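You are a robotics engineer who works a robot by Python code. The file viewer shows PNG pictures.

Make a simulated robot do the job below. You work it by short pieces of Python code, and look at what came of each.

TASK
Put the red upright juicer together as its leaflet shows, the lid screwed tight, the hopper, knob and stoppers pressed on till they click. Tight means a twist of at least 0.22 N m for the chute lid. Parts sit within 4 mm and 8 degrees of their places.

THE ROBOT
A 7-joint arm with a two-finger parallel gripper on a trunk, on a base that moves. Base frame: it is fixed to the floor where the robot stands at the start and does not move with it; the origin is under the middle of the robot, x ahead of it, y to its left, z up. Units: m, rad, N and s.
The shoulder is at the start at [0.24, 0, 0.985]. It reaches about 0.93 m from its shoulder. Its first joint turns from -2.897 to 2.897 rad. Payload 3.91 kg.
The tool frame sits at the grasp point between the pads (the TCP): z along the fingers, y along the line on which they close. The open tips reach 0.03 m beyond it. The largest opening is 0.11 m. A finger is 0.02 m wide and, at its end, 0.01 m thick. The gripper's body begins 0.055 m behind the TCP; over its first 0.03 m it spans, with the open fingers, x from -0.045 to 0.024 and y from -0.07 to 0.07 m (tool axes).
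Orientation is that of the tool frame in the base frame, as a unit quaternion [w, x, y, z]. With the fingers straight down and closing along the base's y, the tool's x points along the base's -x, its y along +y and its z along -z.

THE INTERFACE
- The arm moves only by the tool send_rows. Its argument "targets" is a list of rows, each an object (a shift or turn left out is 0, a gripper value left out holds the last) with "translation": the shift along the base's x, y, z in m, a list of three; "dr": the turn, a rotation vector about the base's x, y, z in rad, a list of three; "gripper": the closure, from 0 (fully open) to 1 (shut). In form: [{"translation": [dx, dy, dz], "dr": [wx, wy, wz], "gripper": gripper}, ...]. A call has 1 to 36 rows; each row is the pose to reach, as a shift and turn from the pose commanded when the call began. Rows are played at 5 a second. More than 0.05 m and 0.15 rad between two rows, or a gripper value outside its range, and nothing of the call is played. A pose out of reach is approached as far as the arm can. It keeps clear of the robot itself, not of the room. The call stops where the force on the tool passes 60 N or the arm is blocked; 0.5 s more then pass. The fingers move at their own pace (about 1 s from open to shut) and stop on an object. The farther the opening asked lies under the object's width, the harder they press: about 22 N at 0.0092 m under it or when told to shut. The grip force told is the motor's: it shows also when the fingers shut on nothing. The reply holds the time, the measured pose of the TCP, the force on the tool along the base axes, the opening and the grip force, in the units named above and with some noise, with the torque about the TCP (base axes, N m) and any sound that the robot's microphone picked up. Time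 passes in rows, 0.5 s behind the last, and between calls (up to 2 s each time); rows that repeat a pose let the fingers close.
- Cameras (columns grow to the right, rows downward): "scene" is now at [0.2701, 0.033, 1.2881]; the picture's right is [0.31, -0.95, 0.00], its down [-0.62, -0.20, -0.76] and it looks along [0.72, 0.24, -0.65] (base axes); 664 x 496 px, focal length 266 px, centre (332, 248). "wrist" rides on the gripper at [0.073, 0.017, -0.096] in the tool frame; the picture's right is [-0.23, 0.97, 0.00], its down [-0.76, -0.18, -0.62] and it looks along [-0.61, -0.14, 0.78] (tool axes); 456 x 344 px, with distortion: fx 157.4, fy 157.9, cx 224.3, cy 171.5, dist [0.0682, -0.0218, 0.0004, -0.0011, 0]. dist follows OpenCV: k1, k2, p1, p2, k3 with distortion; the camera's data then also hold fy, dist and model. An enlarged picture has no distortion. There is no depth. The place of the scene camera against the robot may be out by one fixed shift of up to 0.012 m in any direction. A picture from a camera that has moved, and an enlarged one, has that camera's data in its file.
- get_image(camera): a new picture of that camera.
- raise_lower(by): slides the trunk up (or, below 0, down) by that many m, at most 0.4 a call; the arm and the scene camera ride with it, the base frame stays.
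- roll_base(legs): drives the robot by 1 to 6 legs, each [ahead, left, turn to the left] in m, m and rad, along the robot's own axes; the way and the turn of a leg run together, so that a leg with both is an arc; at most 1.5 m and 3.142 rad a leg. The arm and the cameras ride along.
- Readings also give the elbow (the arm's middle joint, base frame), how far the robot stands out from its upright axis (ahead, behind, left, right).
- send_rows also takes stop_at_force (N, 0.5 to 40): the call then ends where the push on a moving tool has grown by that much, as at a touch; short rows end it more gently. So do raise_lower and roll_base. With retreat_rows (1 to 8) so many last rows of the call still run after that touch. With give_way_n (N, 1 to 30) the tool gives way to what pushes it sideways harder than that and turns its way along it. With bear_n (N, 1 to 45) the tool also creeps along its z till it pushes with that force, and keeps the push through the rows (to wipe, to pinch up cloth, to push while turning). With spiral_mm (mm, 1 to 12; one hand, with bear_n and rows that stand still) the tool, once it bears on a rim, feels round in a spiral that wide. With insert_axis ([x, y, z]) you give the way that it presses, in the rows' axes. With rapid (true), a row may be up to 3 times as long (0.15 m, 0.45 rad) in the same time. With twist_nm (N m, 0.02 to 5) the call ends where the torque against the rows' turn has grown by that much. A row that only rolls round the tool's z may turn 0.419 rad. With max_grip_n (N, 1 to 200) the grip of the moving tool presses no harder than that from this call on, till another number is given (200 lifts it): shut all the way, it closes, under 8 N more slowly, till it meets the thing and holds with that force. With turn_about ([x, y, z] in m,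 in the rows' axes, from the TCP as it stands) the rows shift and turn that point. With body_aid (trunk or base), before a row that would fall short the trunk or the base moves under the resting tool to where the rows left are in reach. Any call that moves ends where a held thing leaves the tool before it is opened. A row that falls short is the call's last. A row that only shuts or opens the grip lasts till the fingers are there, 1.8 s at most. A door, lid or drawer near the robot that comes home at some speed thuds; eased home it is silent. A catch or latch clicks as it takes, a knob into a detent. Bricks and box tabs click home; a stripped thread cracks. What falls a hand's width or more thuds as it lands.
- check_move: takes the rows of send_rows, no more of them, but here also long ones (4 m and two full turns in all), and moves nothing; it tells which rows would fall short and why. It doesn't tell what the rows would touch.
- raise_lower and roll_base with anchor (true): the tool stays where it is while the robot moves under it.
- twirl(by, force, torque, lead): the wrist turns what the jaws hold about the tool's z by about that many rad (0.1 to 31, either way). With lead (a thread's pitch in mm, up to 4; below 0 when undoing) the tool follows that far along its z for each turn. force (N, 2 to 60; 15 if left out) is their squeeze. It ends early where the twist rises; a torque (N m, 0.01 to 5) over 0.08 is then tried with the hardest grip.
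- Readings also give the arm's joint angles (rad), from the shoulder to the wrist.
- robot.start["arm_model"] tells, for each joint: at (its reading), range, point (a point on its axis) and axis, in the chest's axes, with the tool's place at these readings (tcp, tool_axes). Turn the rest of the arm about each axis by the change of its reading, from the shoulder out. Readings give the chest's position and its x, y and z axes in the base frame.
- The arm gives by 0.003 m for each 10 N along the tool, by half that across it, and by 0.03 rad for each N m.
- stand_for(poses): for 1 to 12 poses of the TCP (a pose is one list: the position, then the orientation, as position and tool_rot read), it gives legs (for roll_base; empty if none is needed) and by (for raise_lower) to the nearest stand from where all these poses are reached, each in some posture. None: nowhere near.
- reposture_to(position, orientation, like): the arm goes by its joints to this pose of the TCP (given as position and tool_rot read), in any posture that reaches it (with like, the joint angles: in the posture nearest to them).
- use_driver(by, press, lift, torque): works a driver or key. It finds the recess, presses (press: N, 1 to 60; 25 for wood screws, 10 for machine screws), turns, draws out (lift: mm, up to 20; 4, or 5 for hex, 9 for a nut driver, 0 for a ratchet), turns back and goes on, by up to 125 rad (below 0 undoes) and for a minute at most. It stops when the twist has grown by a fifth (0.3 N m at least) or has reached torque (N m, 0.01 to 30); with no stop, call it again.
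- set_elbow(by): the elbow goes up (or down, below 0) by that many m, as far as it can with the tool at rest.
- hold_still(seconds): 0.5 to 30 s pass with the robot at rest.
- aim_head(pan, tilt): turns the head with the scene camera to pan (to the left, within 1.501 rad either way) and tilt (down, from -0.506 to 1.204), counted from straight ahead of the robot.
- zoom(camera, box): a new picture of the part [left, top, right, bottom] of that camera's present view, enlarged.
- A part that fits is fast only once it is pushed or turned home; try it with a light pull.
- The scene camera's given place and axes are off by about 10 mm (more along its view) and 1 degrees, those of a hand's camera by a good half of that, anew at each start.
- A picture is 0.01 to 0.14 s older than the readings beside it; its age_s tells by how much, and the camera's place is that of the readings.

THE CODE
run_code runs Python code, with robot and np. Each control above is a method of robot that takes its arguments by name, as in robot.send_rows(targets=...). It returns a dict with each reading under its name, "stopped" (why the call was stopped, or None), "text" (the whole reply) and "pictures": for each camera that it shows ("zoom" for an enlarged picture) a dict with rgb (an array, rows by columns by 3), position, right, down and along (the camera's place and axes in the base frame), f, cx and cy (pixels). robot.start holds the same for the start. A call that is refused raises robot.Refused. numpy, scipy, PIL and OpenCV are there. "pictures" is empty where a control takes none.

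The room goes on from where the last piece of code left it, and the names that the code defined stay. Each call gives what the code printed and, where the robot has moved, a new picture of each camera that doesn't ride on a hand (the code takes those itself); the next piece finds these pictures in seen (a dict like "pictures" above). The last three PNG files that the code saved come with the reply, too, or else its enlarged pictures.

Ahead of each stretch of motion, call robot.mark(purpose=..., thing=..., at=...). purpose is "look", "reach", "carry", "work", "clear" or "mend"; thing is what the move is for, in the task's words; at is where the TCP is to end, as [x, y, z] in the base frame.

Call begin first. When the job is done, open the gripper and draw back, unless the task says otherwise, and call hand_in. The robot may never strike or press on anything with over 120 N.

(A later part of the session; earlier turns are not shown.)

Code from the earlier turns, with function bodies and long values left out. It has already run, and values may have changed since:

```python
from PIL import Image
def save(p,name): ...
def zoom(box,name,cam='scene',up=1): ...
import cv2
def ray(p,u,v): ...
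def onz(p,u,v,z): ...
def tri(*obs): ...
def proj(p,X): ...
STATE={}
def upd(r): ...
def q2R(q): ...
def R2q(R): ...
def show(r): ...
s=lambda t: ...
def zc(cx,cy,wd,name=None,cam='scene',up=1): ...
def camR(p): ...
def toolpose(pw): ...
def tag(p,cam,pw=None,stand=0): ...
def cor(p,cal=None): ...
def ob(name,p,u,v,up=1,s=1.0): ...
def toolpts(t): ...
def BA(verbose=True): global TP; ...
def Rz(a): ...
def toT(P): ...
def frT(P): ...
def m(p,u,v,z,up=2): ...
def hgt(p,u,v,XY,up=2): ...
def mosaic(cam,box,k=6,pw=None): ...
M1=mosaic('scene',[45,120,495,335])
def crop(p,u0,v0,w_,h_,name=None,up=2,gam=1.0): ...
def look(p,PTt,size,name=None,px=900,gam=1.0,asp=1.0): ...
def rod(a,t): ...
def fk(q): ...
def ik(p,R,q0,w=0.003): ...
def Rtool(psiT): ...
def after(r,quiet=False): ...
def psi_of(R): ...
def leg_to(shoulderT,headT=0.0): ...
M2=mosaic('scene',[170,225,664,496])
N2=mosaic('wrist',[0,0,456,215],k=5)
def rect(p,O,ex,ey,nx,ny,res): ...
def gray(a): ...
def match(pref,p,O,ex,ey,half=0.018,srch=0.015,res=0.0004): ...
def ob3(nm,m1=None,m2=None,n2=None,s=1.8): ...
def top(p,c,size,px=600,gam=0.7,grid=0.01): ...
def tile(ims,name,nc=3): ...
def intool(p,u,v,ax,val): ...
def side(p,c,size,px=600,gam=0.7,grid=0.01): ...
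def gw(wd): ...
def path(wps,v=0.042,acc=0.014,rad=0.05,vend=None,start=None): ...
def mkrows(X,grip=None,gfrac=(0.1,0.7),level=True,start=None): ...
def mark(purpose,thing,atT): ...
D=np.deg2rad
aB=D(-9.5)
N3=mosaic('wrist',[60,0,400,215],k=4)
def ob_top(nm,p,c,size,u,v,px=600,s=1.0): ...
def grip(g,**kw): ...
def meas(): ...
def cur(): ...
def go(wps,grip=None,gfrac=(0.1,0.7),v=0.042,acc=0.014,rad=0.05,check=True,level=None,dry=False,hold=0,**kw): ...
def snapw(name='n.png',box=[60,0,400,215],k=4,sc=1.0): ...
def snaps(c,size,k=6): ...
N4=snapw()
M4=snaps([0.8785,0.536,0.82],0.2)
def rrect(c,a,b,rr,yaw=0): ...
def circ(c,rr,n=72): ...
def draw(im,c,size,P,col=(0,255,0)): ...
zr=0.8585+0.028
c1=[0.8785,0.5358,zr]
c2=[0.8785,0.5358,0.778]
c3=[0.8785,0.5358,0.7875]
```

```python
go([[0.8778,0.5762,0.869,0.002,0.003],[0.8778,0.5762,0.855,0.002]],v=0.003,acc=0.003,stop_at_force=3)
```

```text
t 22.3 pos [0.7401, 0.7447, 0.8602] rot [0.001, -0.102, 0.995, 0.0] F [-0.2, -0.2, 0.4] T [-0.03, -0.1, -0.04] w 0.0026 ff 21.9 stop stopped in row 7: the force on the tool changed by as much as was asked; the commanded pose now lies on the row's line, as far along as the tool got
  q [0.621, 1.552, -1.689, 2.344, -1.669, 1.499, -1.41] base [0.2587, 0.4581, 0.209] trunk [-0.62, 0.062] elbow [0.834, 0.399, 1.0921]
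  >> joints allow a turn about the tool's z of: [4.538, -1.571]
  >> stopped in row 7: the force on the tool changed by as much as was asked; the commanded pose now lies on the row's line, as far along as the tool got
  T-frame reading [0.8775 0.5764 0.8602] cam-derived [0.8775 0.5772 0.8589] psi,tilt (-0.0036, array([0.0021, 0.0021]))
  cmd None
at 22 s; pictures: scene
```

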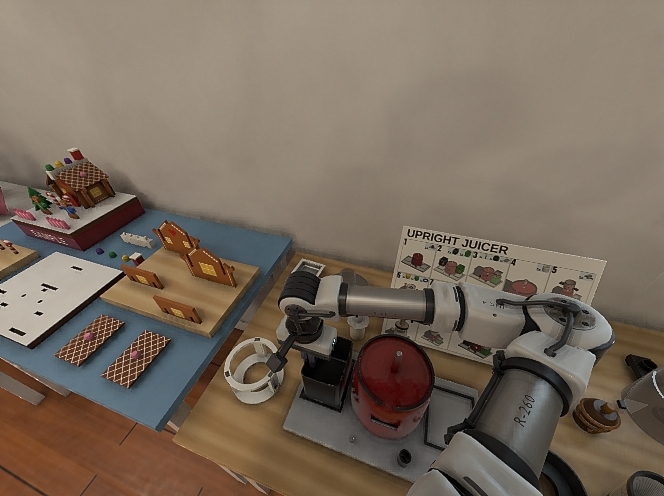

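```python
def go(wps,grip=None,gfrac=(0.1,0.7),v=0.042,acc=0.014,rad=0.05,check=True,level=None,dry=False,hold=0,**kw):
    p0,ps0=cur()
    X=path(wps,v,acc,rad); assert len(X)+hold<=36,len(X)
    if level is None: level=STATE.get('cmd') is None
    rows=mkrows(X,grip,gfrac,level); rows+=[rows[-1]]*hold
    if check or dry:
        c=robot.check_move(targets=rows)['text']
        if dry or 'every row is in reach' not in c:
            print(len(rows),'rows; CHECK:',c)
            if dry: return
            raise RuntimeError('not in reach')
    r=robot.send_rows(targets=rows,**kw); STATE['psi']=X[-1][3]
    if grip is not None: STATE['g']=grip
    after(r)
    if any(k in kw for k in('bear_n','give_way_n')): STATE['cmd']=None
    elif r['stopped'] is None: STATE['cmd']=X[-1].copy()
    elif "on the row's line" in r['stopped']:
        XX=np.vstack([np.r_[p0,ps0],X]); t=np.linspace(0,len(X),60*len(X)); Dn=np.stack([np.interp(t,np.arange(len(XX)),XX[:,j]) for j in range(4)],1)
        pm,psm=meas(); STATE['cmd']=Dn[np.argmin(np.linalg.norm((Dn-np.r_[pm,psm])*[1,1,1,0.1],axis=1))]
    else: STATE['cmd']=None
    print('  cmd',STATE['cmd']); return r
STATE['cmd']=np.array([0.8778,0.5762,0.8596,0.002])
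aG=D(-2.86); gG=np.array([0.8295,-0.239])-0.0404*np.array([np.cos(aG),np.sin(aG)])
mark('clear','black pulp bin',[0.8778,0.5762,1.0])
grip(gw(0.034))
mark('reach','green juice jug',[*gG,0.845])
go([[0.8778,0.5762,1.04,0.0,0.09],[0.92,0.25,1.05,-0.6,0.15],[gG[0],gG[1],1.02,aG-np.pi/2,0.08],[gG[0],gG[1],0.925,aG-np.pi/2]],v=0.046)
N5=snapw(box=[0,0,456,215],k=4,sc=0.8)
```

```text
t 23.0 pos [0.7401, 0.7447, 0.8602] rot [0.001, -0.102, 0.995, 0.0] F [-0.2, -1.1, 0.1] T [-0.01, 0.03, 0.02] w 0.0334 ff 0.1 stop None
  q [0.621, 1.552, -1.689, 2.344, -1.67, 1.499, -1.408] base [0.2587, 0.4581, 0.209] trunk [-0.62, 0.062] elbow [0.834, 0.399, 1.0921]
  >> mean force: [0.03, 0.08, 0.03]
  >> joints allow a turn about the tool's z of: [4.538, -1.571]
  T-frame reading [0.8775 0.5764 0.8602] cam-derived [0.8774 0.5772 0.8589] psi,tilt (-0.0036, array([0.0023, 0.002 ]))
t 28.7 pos [0.8205, -0.07, 0.9247] rot [-0.001, 0.648, 0.761, 0.0] F [0.5, -0.4, 0.0] T [-0.01, -0.02, -0.02] w 0.0334 ff 0.1 stop None
  q [1.759, 1.599, -1.552, 0.991, -1.557, 1.604, -2.288] base [0.2587, 0.4581, 0.209] trunk [-0.62, 0.062] elbow [0.5349, 0.1486, 1.1157]
  >> joints allow a turn about the tool's z of: [5.236, -0.698]
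  T-frame reading [ 0.7885 -0.2374  0.9247] cam-derived [ 0.789  -0.2377  0.9239] psi,tilt (-1.6157, array([-0.0024,  0.0012]))
  cmd [ 0.7892 -0.237   0.925  -1.6207]
at 29 s; pictures: scene, n.png
```

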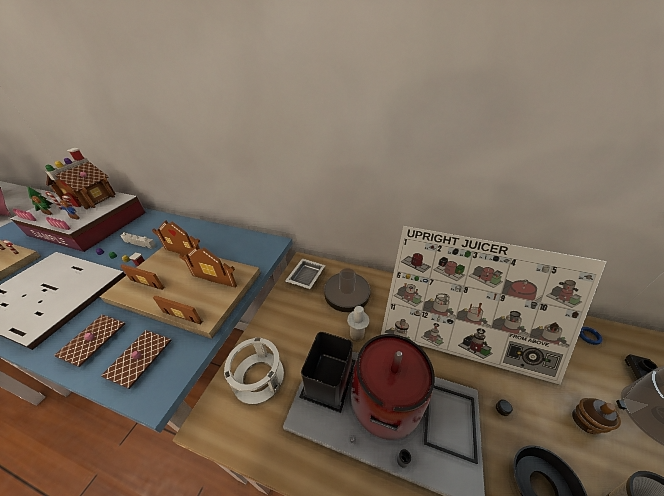

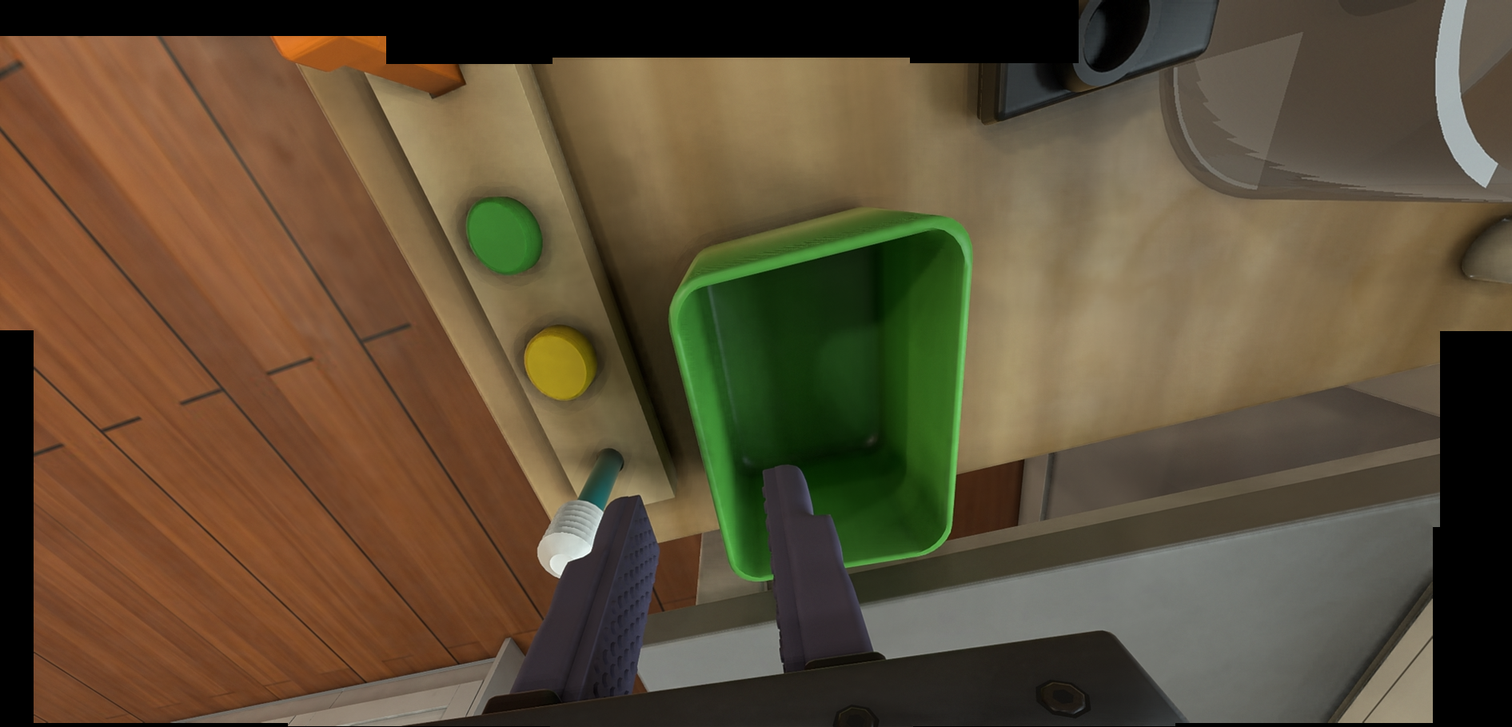

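```python
cG=[0.8295,-0.239,0.8585]
M5=snaps([0.8785,0.47,0.82],0.32)
cb=[0.880,0.5352,0.8725]
tile([draw(top(p,cG,0.15),cG,0.15,rrect(cG,0.083,0.107,0.012,aG),(255,0,0)) for p in (M1,N5)]+[draw(top(M5,cb,0.15,gam=0.5),cb,0.15,rrect(cb,0.107,0.083,0.012))]+[top(p,[0.728,-0.185,0.7973],0.09) for p in (M1,N2,N5)],'a.png')
```

```text
at 29 s; pictures: a.png
```

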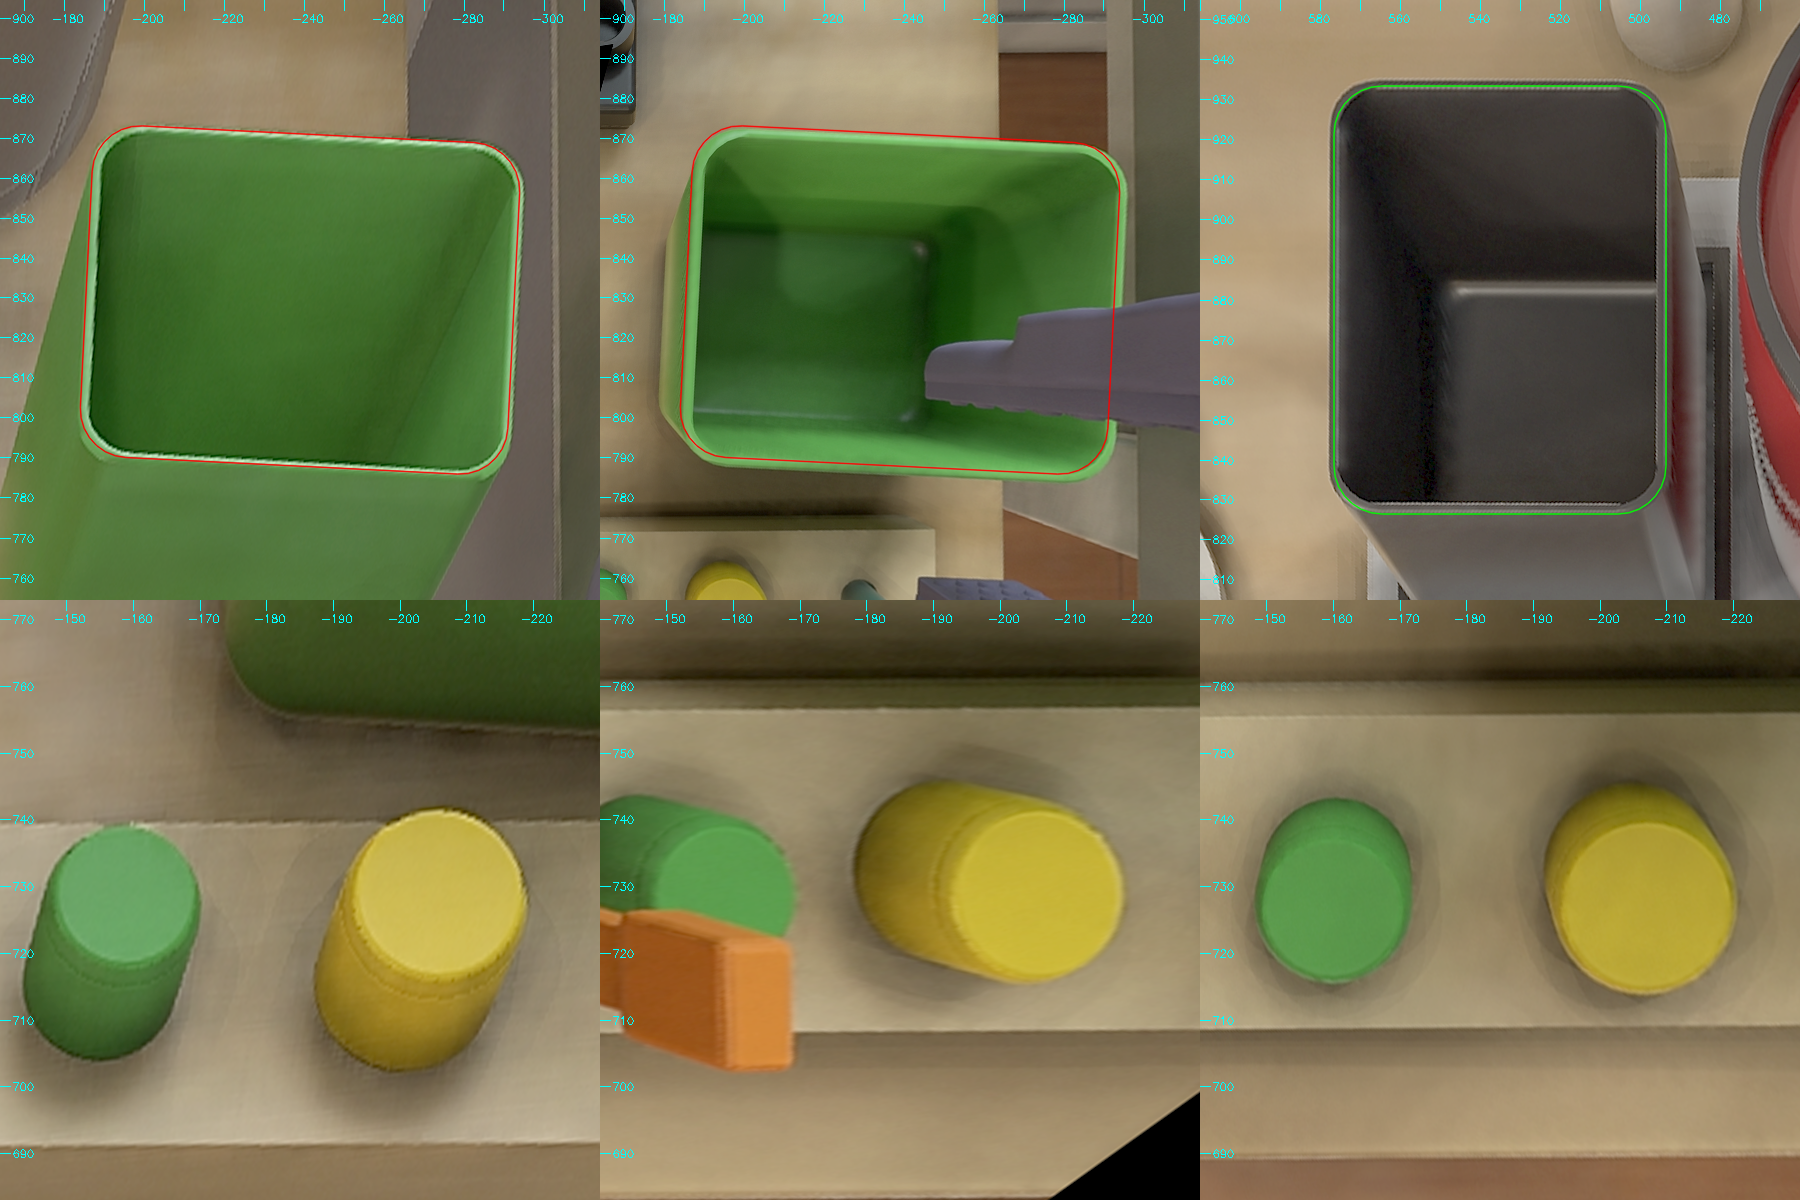

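```python
go([[0.7874,-0.238,0.845,aG-np.pi/2]],v=0.025,acc=0.01)
grip(1.0)
assert 0.001<STATE['r']['width']<0.005
mark('carry','green juice jug',[0.880,0.2252,0.86])
go([[0.7874,-0.238,1.0,aG-np.pi/2,0.06],[0.880,0.2252,1.015,0.002,0.05],[0.880,0.2252,0.874,0.002]])
N6=snapw(box=[30,0,456,215]); M6=snaps([0.8795,0.266,0.82],0.2)
c1=[0.880,0.2656,0.8865]; c2=[0.880,0.2656,0.778]; c3=[0.880,0.2656,0.7875]
tile([draw(top(p,c1,0.15,gam=0.5),c1,0.15,rrect(c1,0.1075,0.0837,0.012),(255,0,0)) for p in (N6,M6)]+[draw(top(N6,c3,0.15,gam=0.5),c3,0.15,rrect(c3,0.1075,0.0837,0.012),(255,0,0))]+[draw(top(p,c2,0.15,gam=0.5),c2,0.15,rrect(c2,0.1215,0.0975,0.0001)) for p in (N6,M6)]+[draw(top(M6,c3,0.15,gam=0.5),c3,0.15,rrect(c3,0.1075,0.0837,0.012),(255,0,0))],'a.png')
```

```text
t 30.4 pos [0.8187, -0.0694, 0.8451] rot [-0.001, 0.648, 0.761, 0.0] F [-1.3, -0.5, 0.7] T [0.0, 0.01, -0.01] w 0.0334 ff 0.0 stop None
  q [1.758, 1.496, -1.613, 0.983, -1.609, 1.496, -2.293] base [0.2587, 0.4581, 0.209] trunk [-0.62, 0.062] elbow [0.5363, 0.1552, 1.0772]
  >> joints allow a turn about the tool's z of: [5.236, -0.698]
  T-frame reading [ 0.7869 -0.2364  0.8451] cam-derived [ 0.7875 -0.2371  0.8436] psi,tilt (-1.6175, array([-0.0014,  0.0025]))
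  cmd [ 0.7874 -0.238   0.845  -1.6207]
t 31.3 pos [0.8186, -0.0696, 0.8451] rot [-0.001, 0.649, 0.761, 0.0] F [0.2, 0.2, -0.3] T [0.01, 0.02, 0.0] w 0.0025 ff 22.0 stop None
  q [1.758, 1.496, -1.613, 0.983, -1.609, 1.496, -2.293] base [0.2587, 0.4581, 0.209] trunk [-0.62, 0.062] elbow [0.5363, 0.1552, 1.0772]
  >> mean force: [0.16, -0.01, 0.07]
  >> joints allow a turn about the tool's z of: [5.236, -0.698]
  T-frame reading [ 0.7867 -0.2366  0.8451] cam-derived [ 0.7874 -0.2373  0.8436] psi,tilt (-1.6179, array([-0.0016,  0.0025]))
t 35.9 pos [0.8157, 0.4002, 0.8741] rot [0.001, -0.103, 0.995, 0.002] F [-0.4, 1.1, -0.5] T [-0.05, -0.06, -0.02] w 0.0025 ff 21.9 stop None
  q [1.709, 1.553, -1.651, 2.349, -1.637, 1.522, -2.494] base [0.2587, 0.4581, 0.209] trunk [-0.62, 0.062] elbow [0.5557, 0.152, 1.0976]
  >> joints allow a turn about the tool's z of: [5.585, -0.524]
  T-frame reading [0.8806 0.2237 0.8741] cam-derived [0.8815 0.2252 0.8736] psi,tilt (-0.0019, array([0.0006, 0.0045]))
  cmd [0.88   0.2252 0.874  0.002 ]
at 36 s; pictures: scene, n.png, a.png
```

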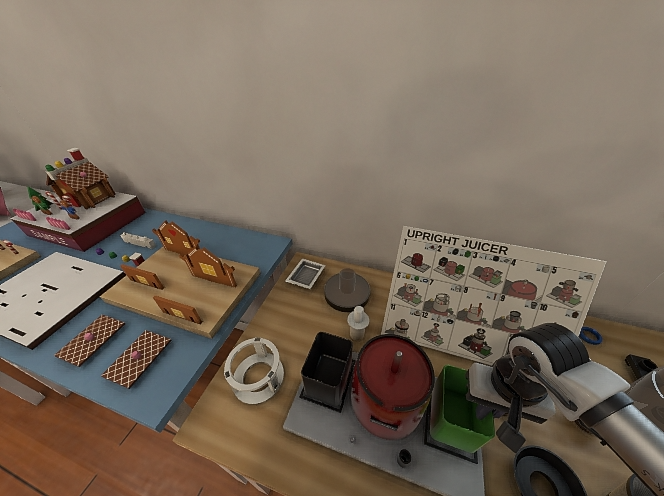

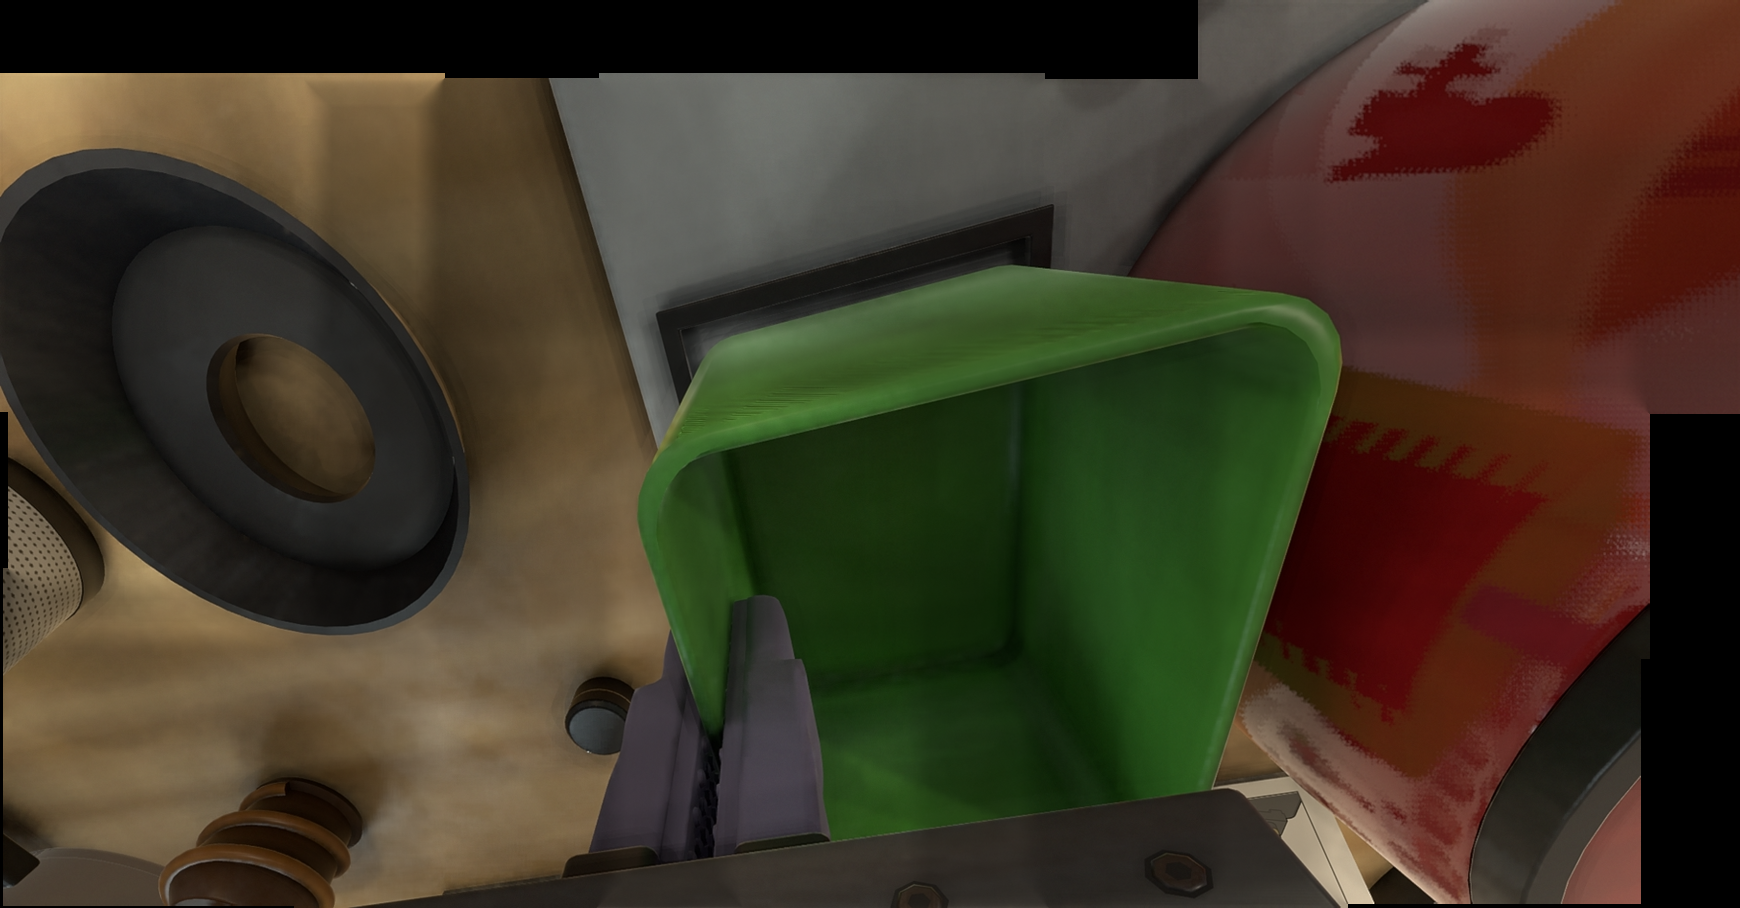

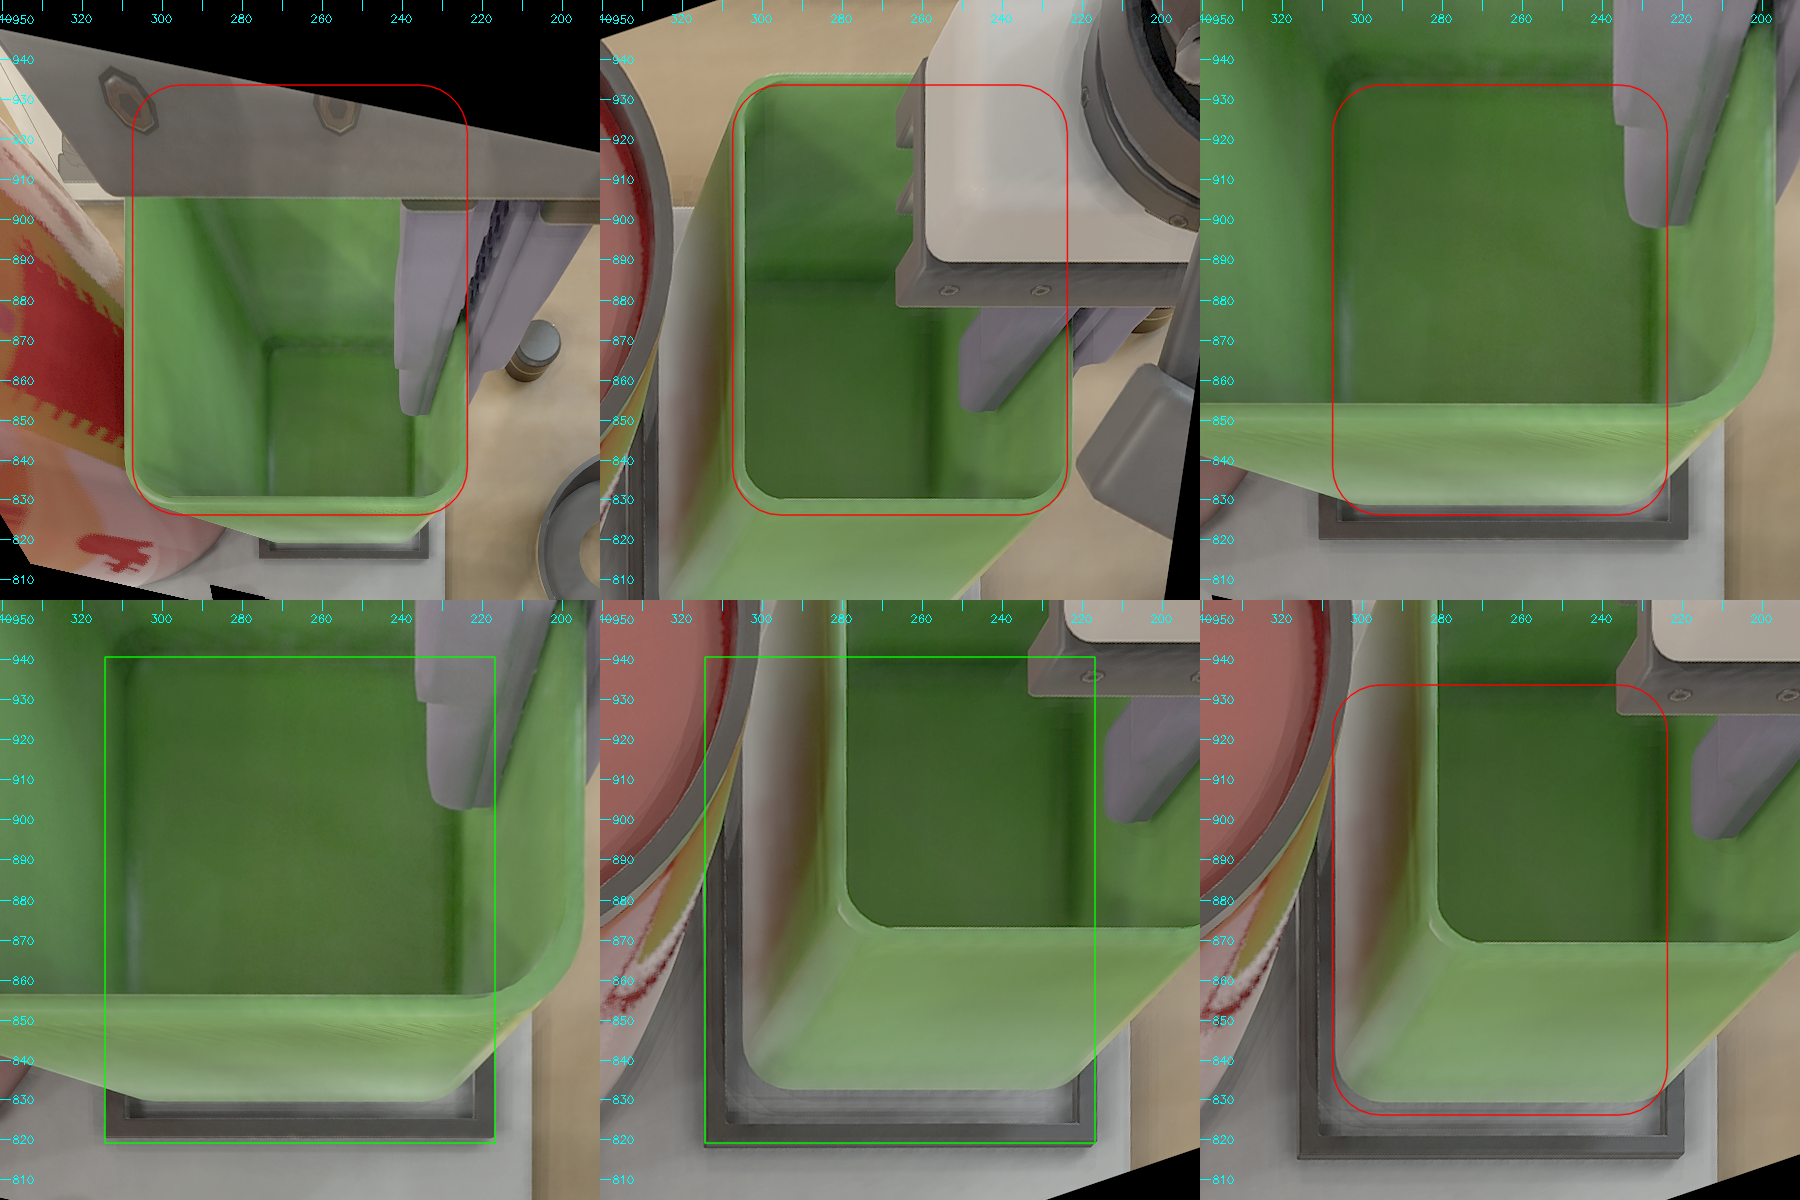

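```python
go([[0.8785,0.2252,0.869,0.002,0.003],[0.8785,0.2252,0.855,0.002]],v=0.003,acc=0.003,stop_at_force=3)
tile([top(p,[1.14,0.59,0.786],0.2) for p in (M2,N2,N3)]+[top(p,[1.14,0.56,0.85],0.1) for p in (M2,N2,N3)],'a.png')
```

```text
t 37.9 pos [0.8131, 0.4009, 0.8586] rot [0.0, -0.103, 0.995, 0.002] F [0.4, -0.2, 0.4] T [-0.05, 0.05, -0.01] w 0.0025 ff 22.1 stop stopped in row 7: the force on the tool changed by as much as was asked; the commanded pose now lies on the row's line, as far along as the tool got
  q [1.712, 1.539, -1.695, 2.351, -1.677, 1.503, -2.496] base [0.2587, 0.4581, 0.209] trunk [-0.621, 0.061] elbow [0.5509, 0.153, 1.0895]
  >> joints allow a turn about the tool's z of: [5.585, -0.524]
  >> stopped in row 7: the force on the tool changed by as much as was asked; the commanded pose now lies on the row's line, as far along as the tool got
  T-frame reading [0.8782 0.225  0.8586] cam-derived [0.8786 0.2246 0.8594] psi,tilt (0.0009, array([-0.0011,  0.0037]))
  cmd [0.8785 0.2252 0.859  0.002 ]
at 38 s; pictures: scene, a.png
```

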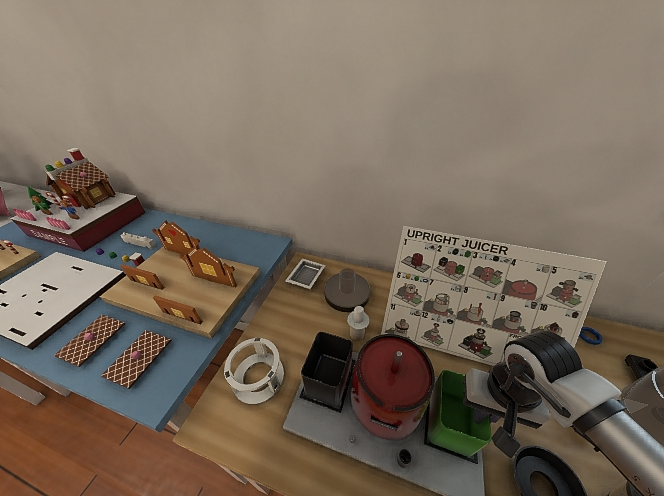

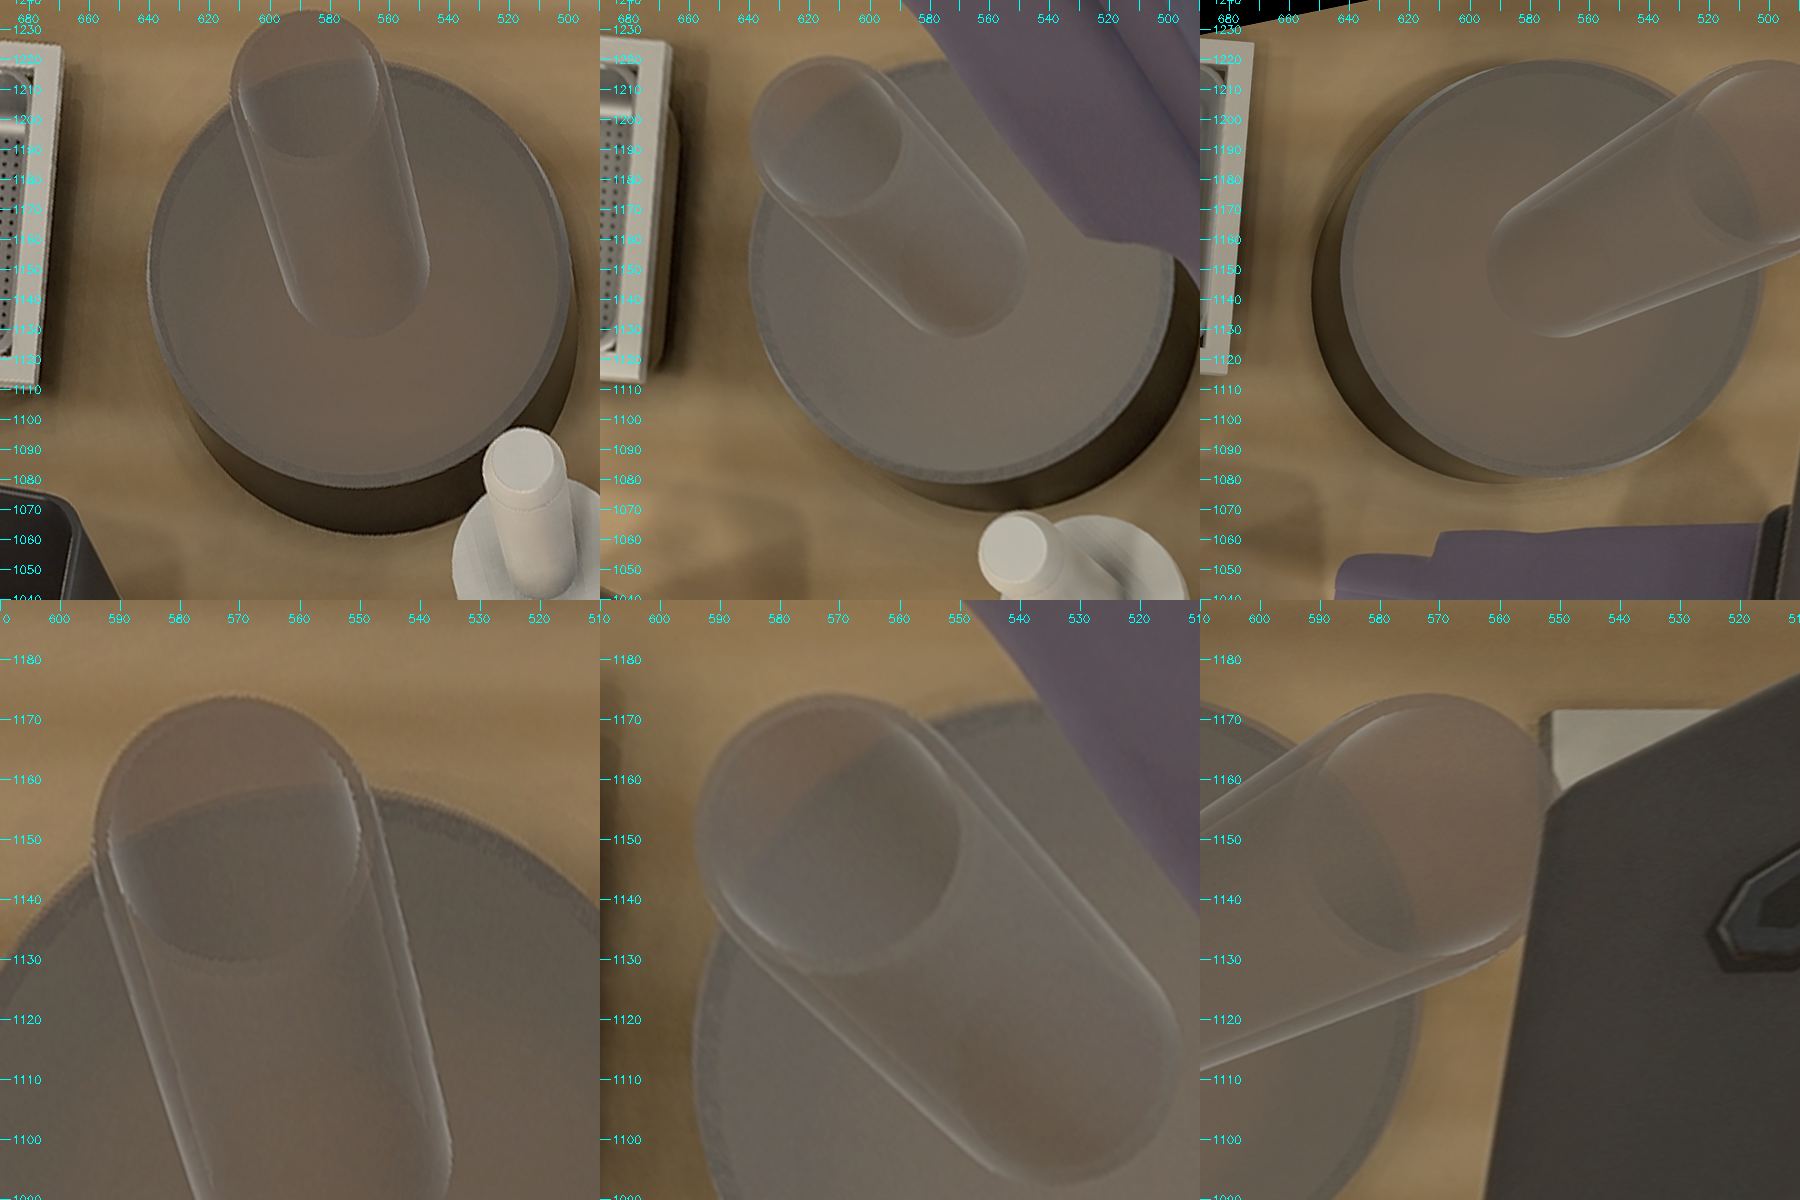

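```python
aT=D(-4.6); cTr=np.array([1.1745,0.7195]); gT=cTr-0.0395*np.array([-np.sin(aT),np.cos(aT)])
mark('clear','green juice jug',[0.8785,0.2252,1.0])
grip(gw(0.028))
mark('reach','sieve tray',[*gT,0.798])
go([[0.8785,0.2252,1.05,0.0,0.08],[gT[0],gT[1],1.04,aT,0.12],[gT[0],gT[1],0.86,aT]],v=0.046)
N7=snapw()
cT=[*cTr,0.784]
M7=snaps([0.8795,0.266,0.82],0.2); cj=[0.880,0.2655,0.872]
tile([draw(top(N7,cT,0.15),cT,0.15,rrect(cT,0.112,0.089,0.0001,aT),(255,0,0)),draw(top(M7,cj,0.15),cj,0.15,rrect(cj,0.1075,0.0837,0.012),(255,0,0))],'a.png')
```

```text
t 38.6 pos [0.8131, 0.4009, 0.8586] rot [0.0, -0.103, 0.995, 0.002] F [-0.8, 0.1, 0.8] T [0.01, -0.01, 0.01] w 0.028 ff 0.1 stop None
  q [1.712, 1.539, -1.695, 2.351, -1.677, 1.503, -2.496] base [0.2587, 0.4581, 0.209] trunk [-0.621, 0.061] elbow [0.5509, 0.153, 1.0895]
  >> mean force: [0.2, 0.09, 0.15]
  >> joints allow a turn about the tool's z of: [5.585, -0.524]
  T-frame reading [0.8782 0.225  0.8586] cam-derived [0.8786 0.2246 0.8594] psi,tilt (0.0009, array([-0.0012,  0.0035]))
t 43.2 pos [1.0074, 0.9067, 0.8592] rot [0.002, -0.062, 0.998, 0.001] F [-0.1, -0.3, -0.1] T [-0.01, 0.02, -0.01] w 0.028 ff 0.0 stop None
  q [0.089, 1.618, -1.773, 1.093, -1.436, 1.41, -2.066] base [0.2587, 0.4581, 0.209] trunk [-0.621, 0.061] elbow [0.8465, 0.5858, 1.1182]
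  >> joints allow a turn about the tool's z of: [5.236, -0.873]
  T-frame reading [1.1724 0.6799 0.8592] cam-derived [1.1726 0.6796 0.8589] psi,tilt (-0.0835, array([0.002 , 0.0016]))
  cmd [ 1.1713  0.6801  0.86   -0.0803]
at 43 s; pictures: scene, n.png, a.png
```

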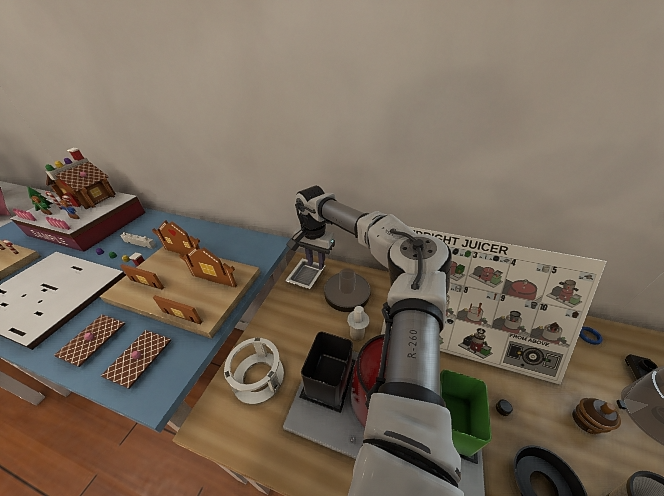

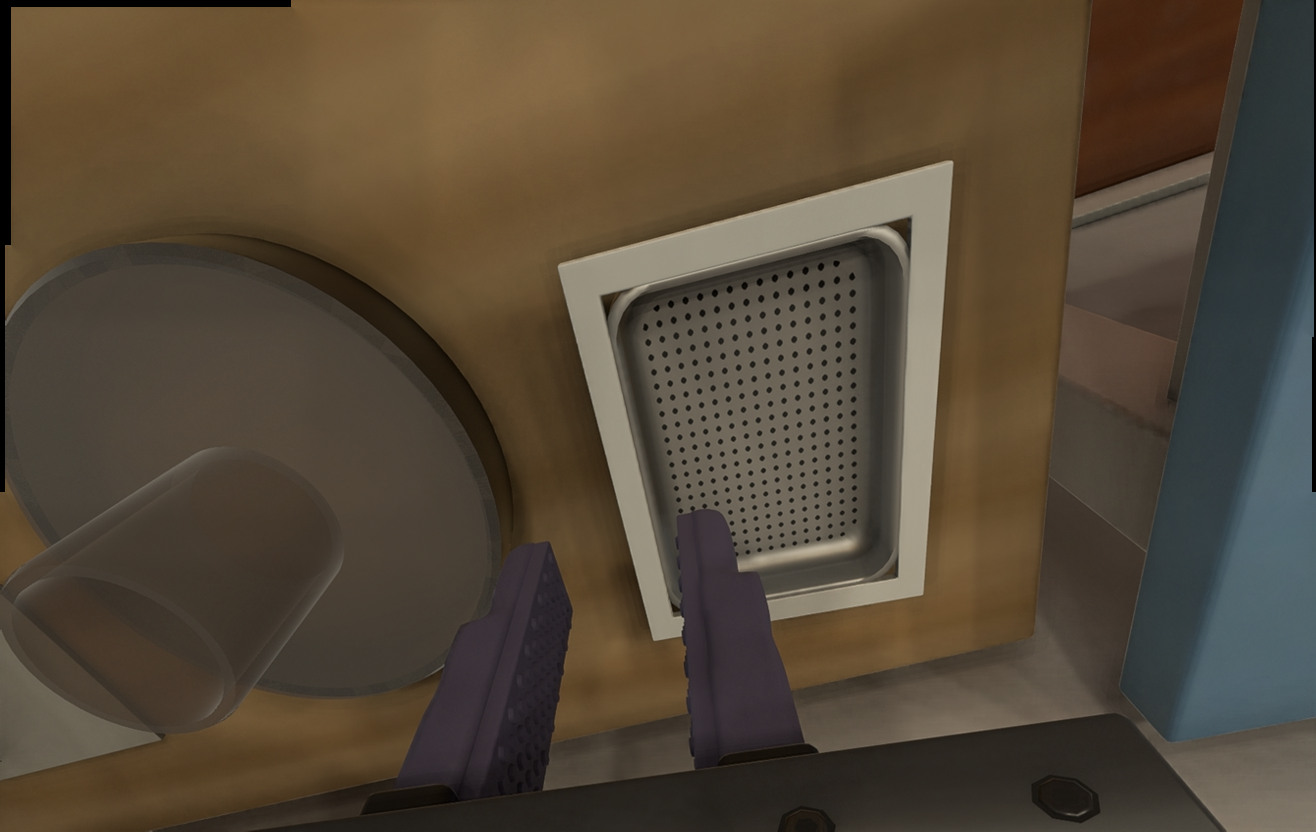

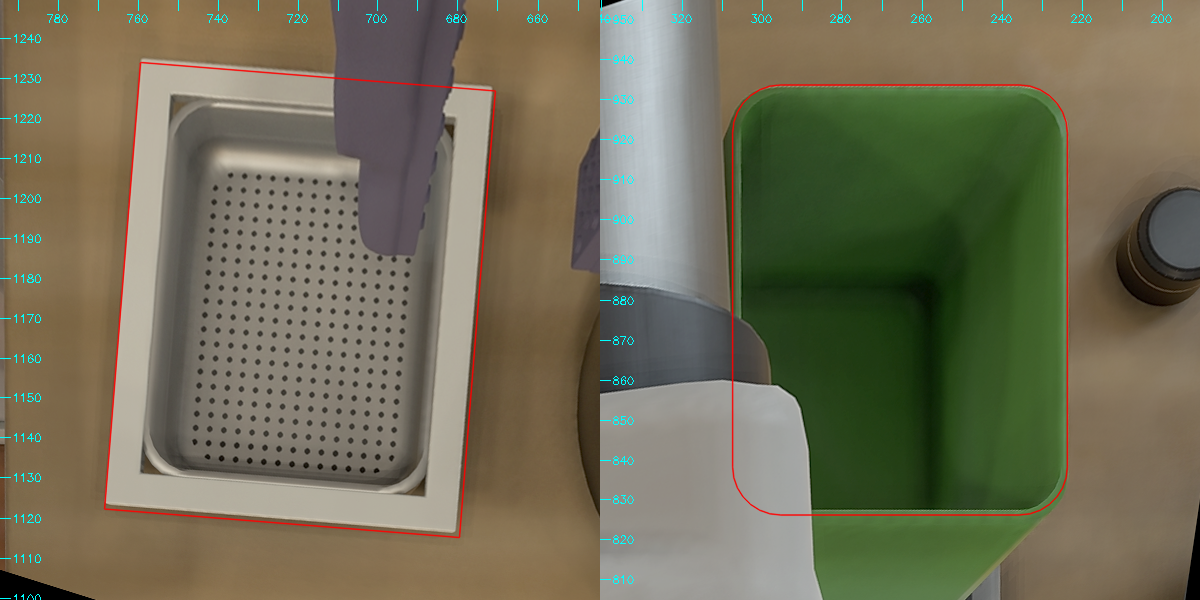

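```python
go([[1.1715,0.6804,0.800,aT]],v=0.02,acc=0.008,stop_at_force=8)
grip(1.0)
assert 0.006<STATE['r']['width']<0.014
mark('carry','sieve tray',[0.879,0.2255,0.89])
go([[1.1715,0.6804,1.045,aT,0.1],[0.879,0.2255,1.05,0.002,0.06],[0.879,0.2255,0.922,0.002]],v=0.046)
N8=snapw(box=[30,0,456,215]); M8=snaps([0.8795,0.266,0.88],0.2)
c1=[0.879,0.2653,0.784+0.122]; c2=[0.879,0.2653,0.872]
tile([draw(top(p,c1,0.15),c1,0.15,rrect(c1,0.112,0.089,0.0001),(255,0,0)) for p in (N8,M8)]+[draw(top(p,c2,0.15),c2,0.15,rrect(c2,0.1075,0.0837,0.012),(255,0,0)) for p in (N8,M8)],'a.png',2)
```

```text
t 46.0 pos [1.0065, 0.908, 0.798] rot [0.002, -0.062, 0.998, 0.001] F [0.4, 0.7, -0.5] T [0.0, -0.01, 0.03] w 0.028 ff 0.1 stop None
  q [0.065, 1.532, -1.819, 1.049, -1.482, 1.333, -2.077] base [0.2587, 0.4581, 0.209] trunk [-0.621, 0.061] elbow [0.8395, 0.5962, 1.0834]
  >> joints allow a turn about the tool's z of: [5.061, -0.873]
  T-frame reading [1.1718 0.6814 0.798 ] cam-derived [1.1719 0.6803 0.7972] psi,tilt (-0.0821, array([0.0034, 0.0017]))
  cmd [ 1.1715  0.6804  0.8    -0.0803]
t 46.8 pos [1.0064, 0.908, 0.7979] rot [0.002, -0.062, 0.998, 0.001] F [0.9, 1.3, 0.1] T [0.02, -0.01, -0.01] w 0.0095 ff 21.8 stop None
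  q [0.065, 1.532, -1.819, 1.049, -1.482, 1.333, -2.077] base [0.2587, 0.4581, 0.209] trunk [-0.621, 0.061] elbow [0.8395, 0.5962, 1.0834]
  >> mean force: [-0.17, -0.11, 0.06]
  >> joints allow a turn about the tool's z of: [5.061, -0.873]
  T-frame reading [1.1717 0.6814 0.7979] cam-derived [1.1719 0.6803 0.7972] psi,tilt (-0.0821, array([0.0035, 0.0022]))
t 51.6 pos [0.8149, 0.4049, 0.9191] rot [-0.001, -0.102, 0.995, 0.0] F [0.7, -0.8, -0.4] T [0.03, -0.01, -0.01] w 0.0094 ff 22.1 stop None
  q [1.702, 1.609, -1.534, 2.353, -1.517, 1.571, -2.484] base [0.2587, 0.4581, 0.209] trunk [-0.621, 0.061] elbow [0.5554, 0.1522, 1.1234]
  >> joints allow a turn about the tool's z of: [5.411, -0.524]
  T-frame reading [0.8808 0.2285 0.9191] cam-derived [0.8824 0.2274 0.9193] psi,tilt (-0.0026, array([-0.0022, -0.0008]))
  cmd [0.879  0.2255 0.922  0.002 ]
at 52 s; pictures: scene, n.png, a.png
```

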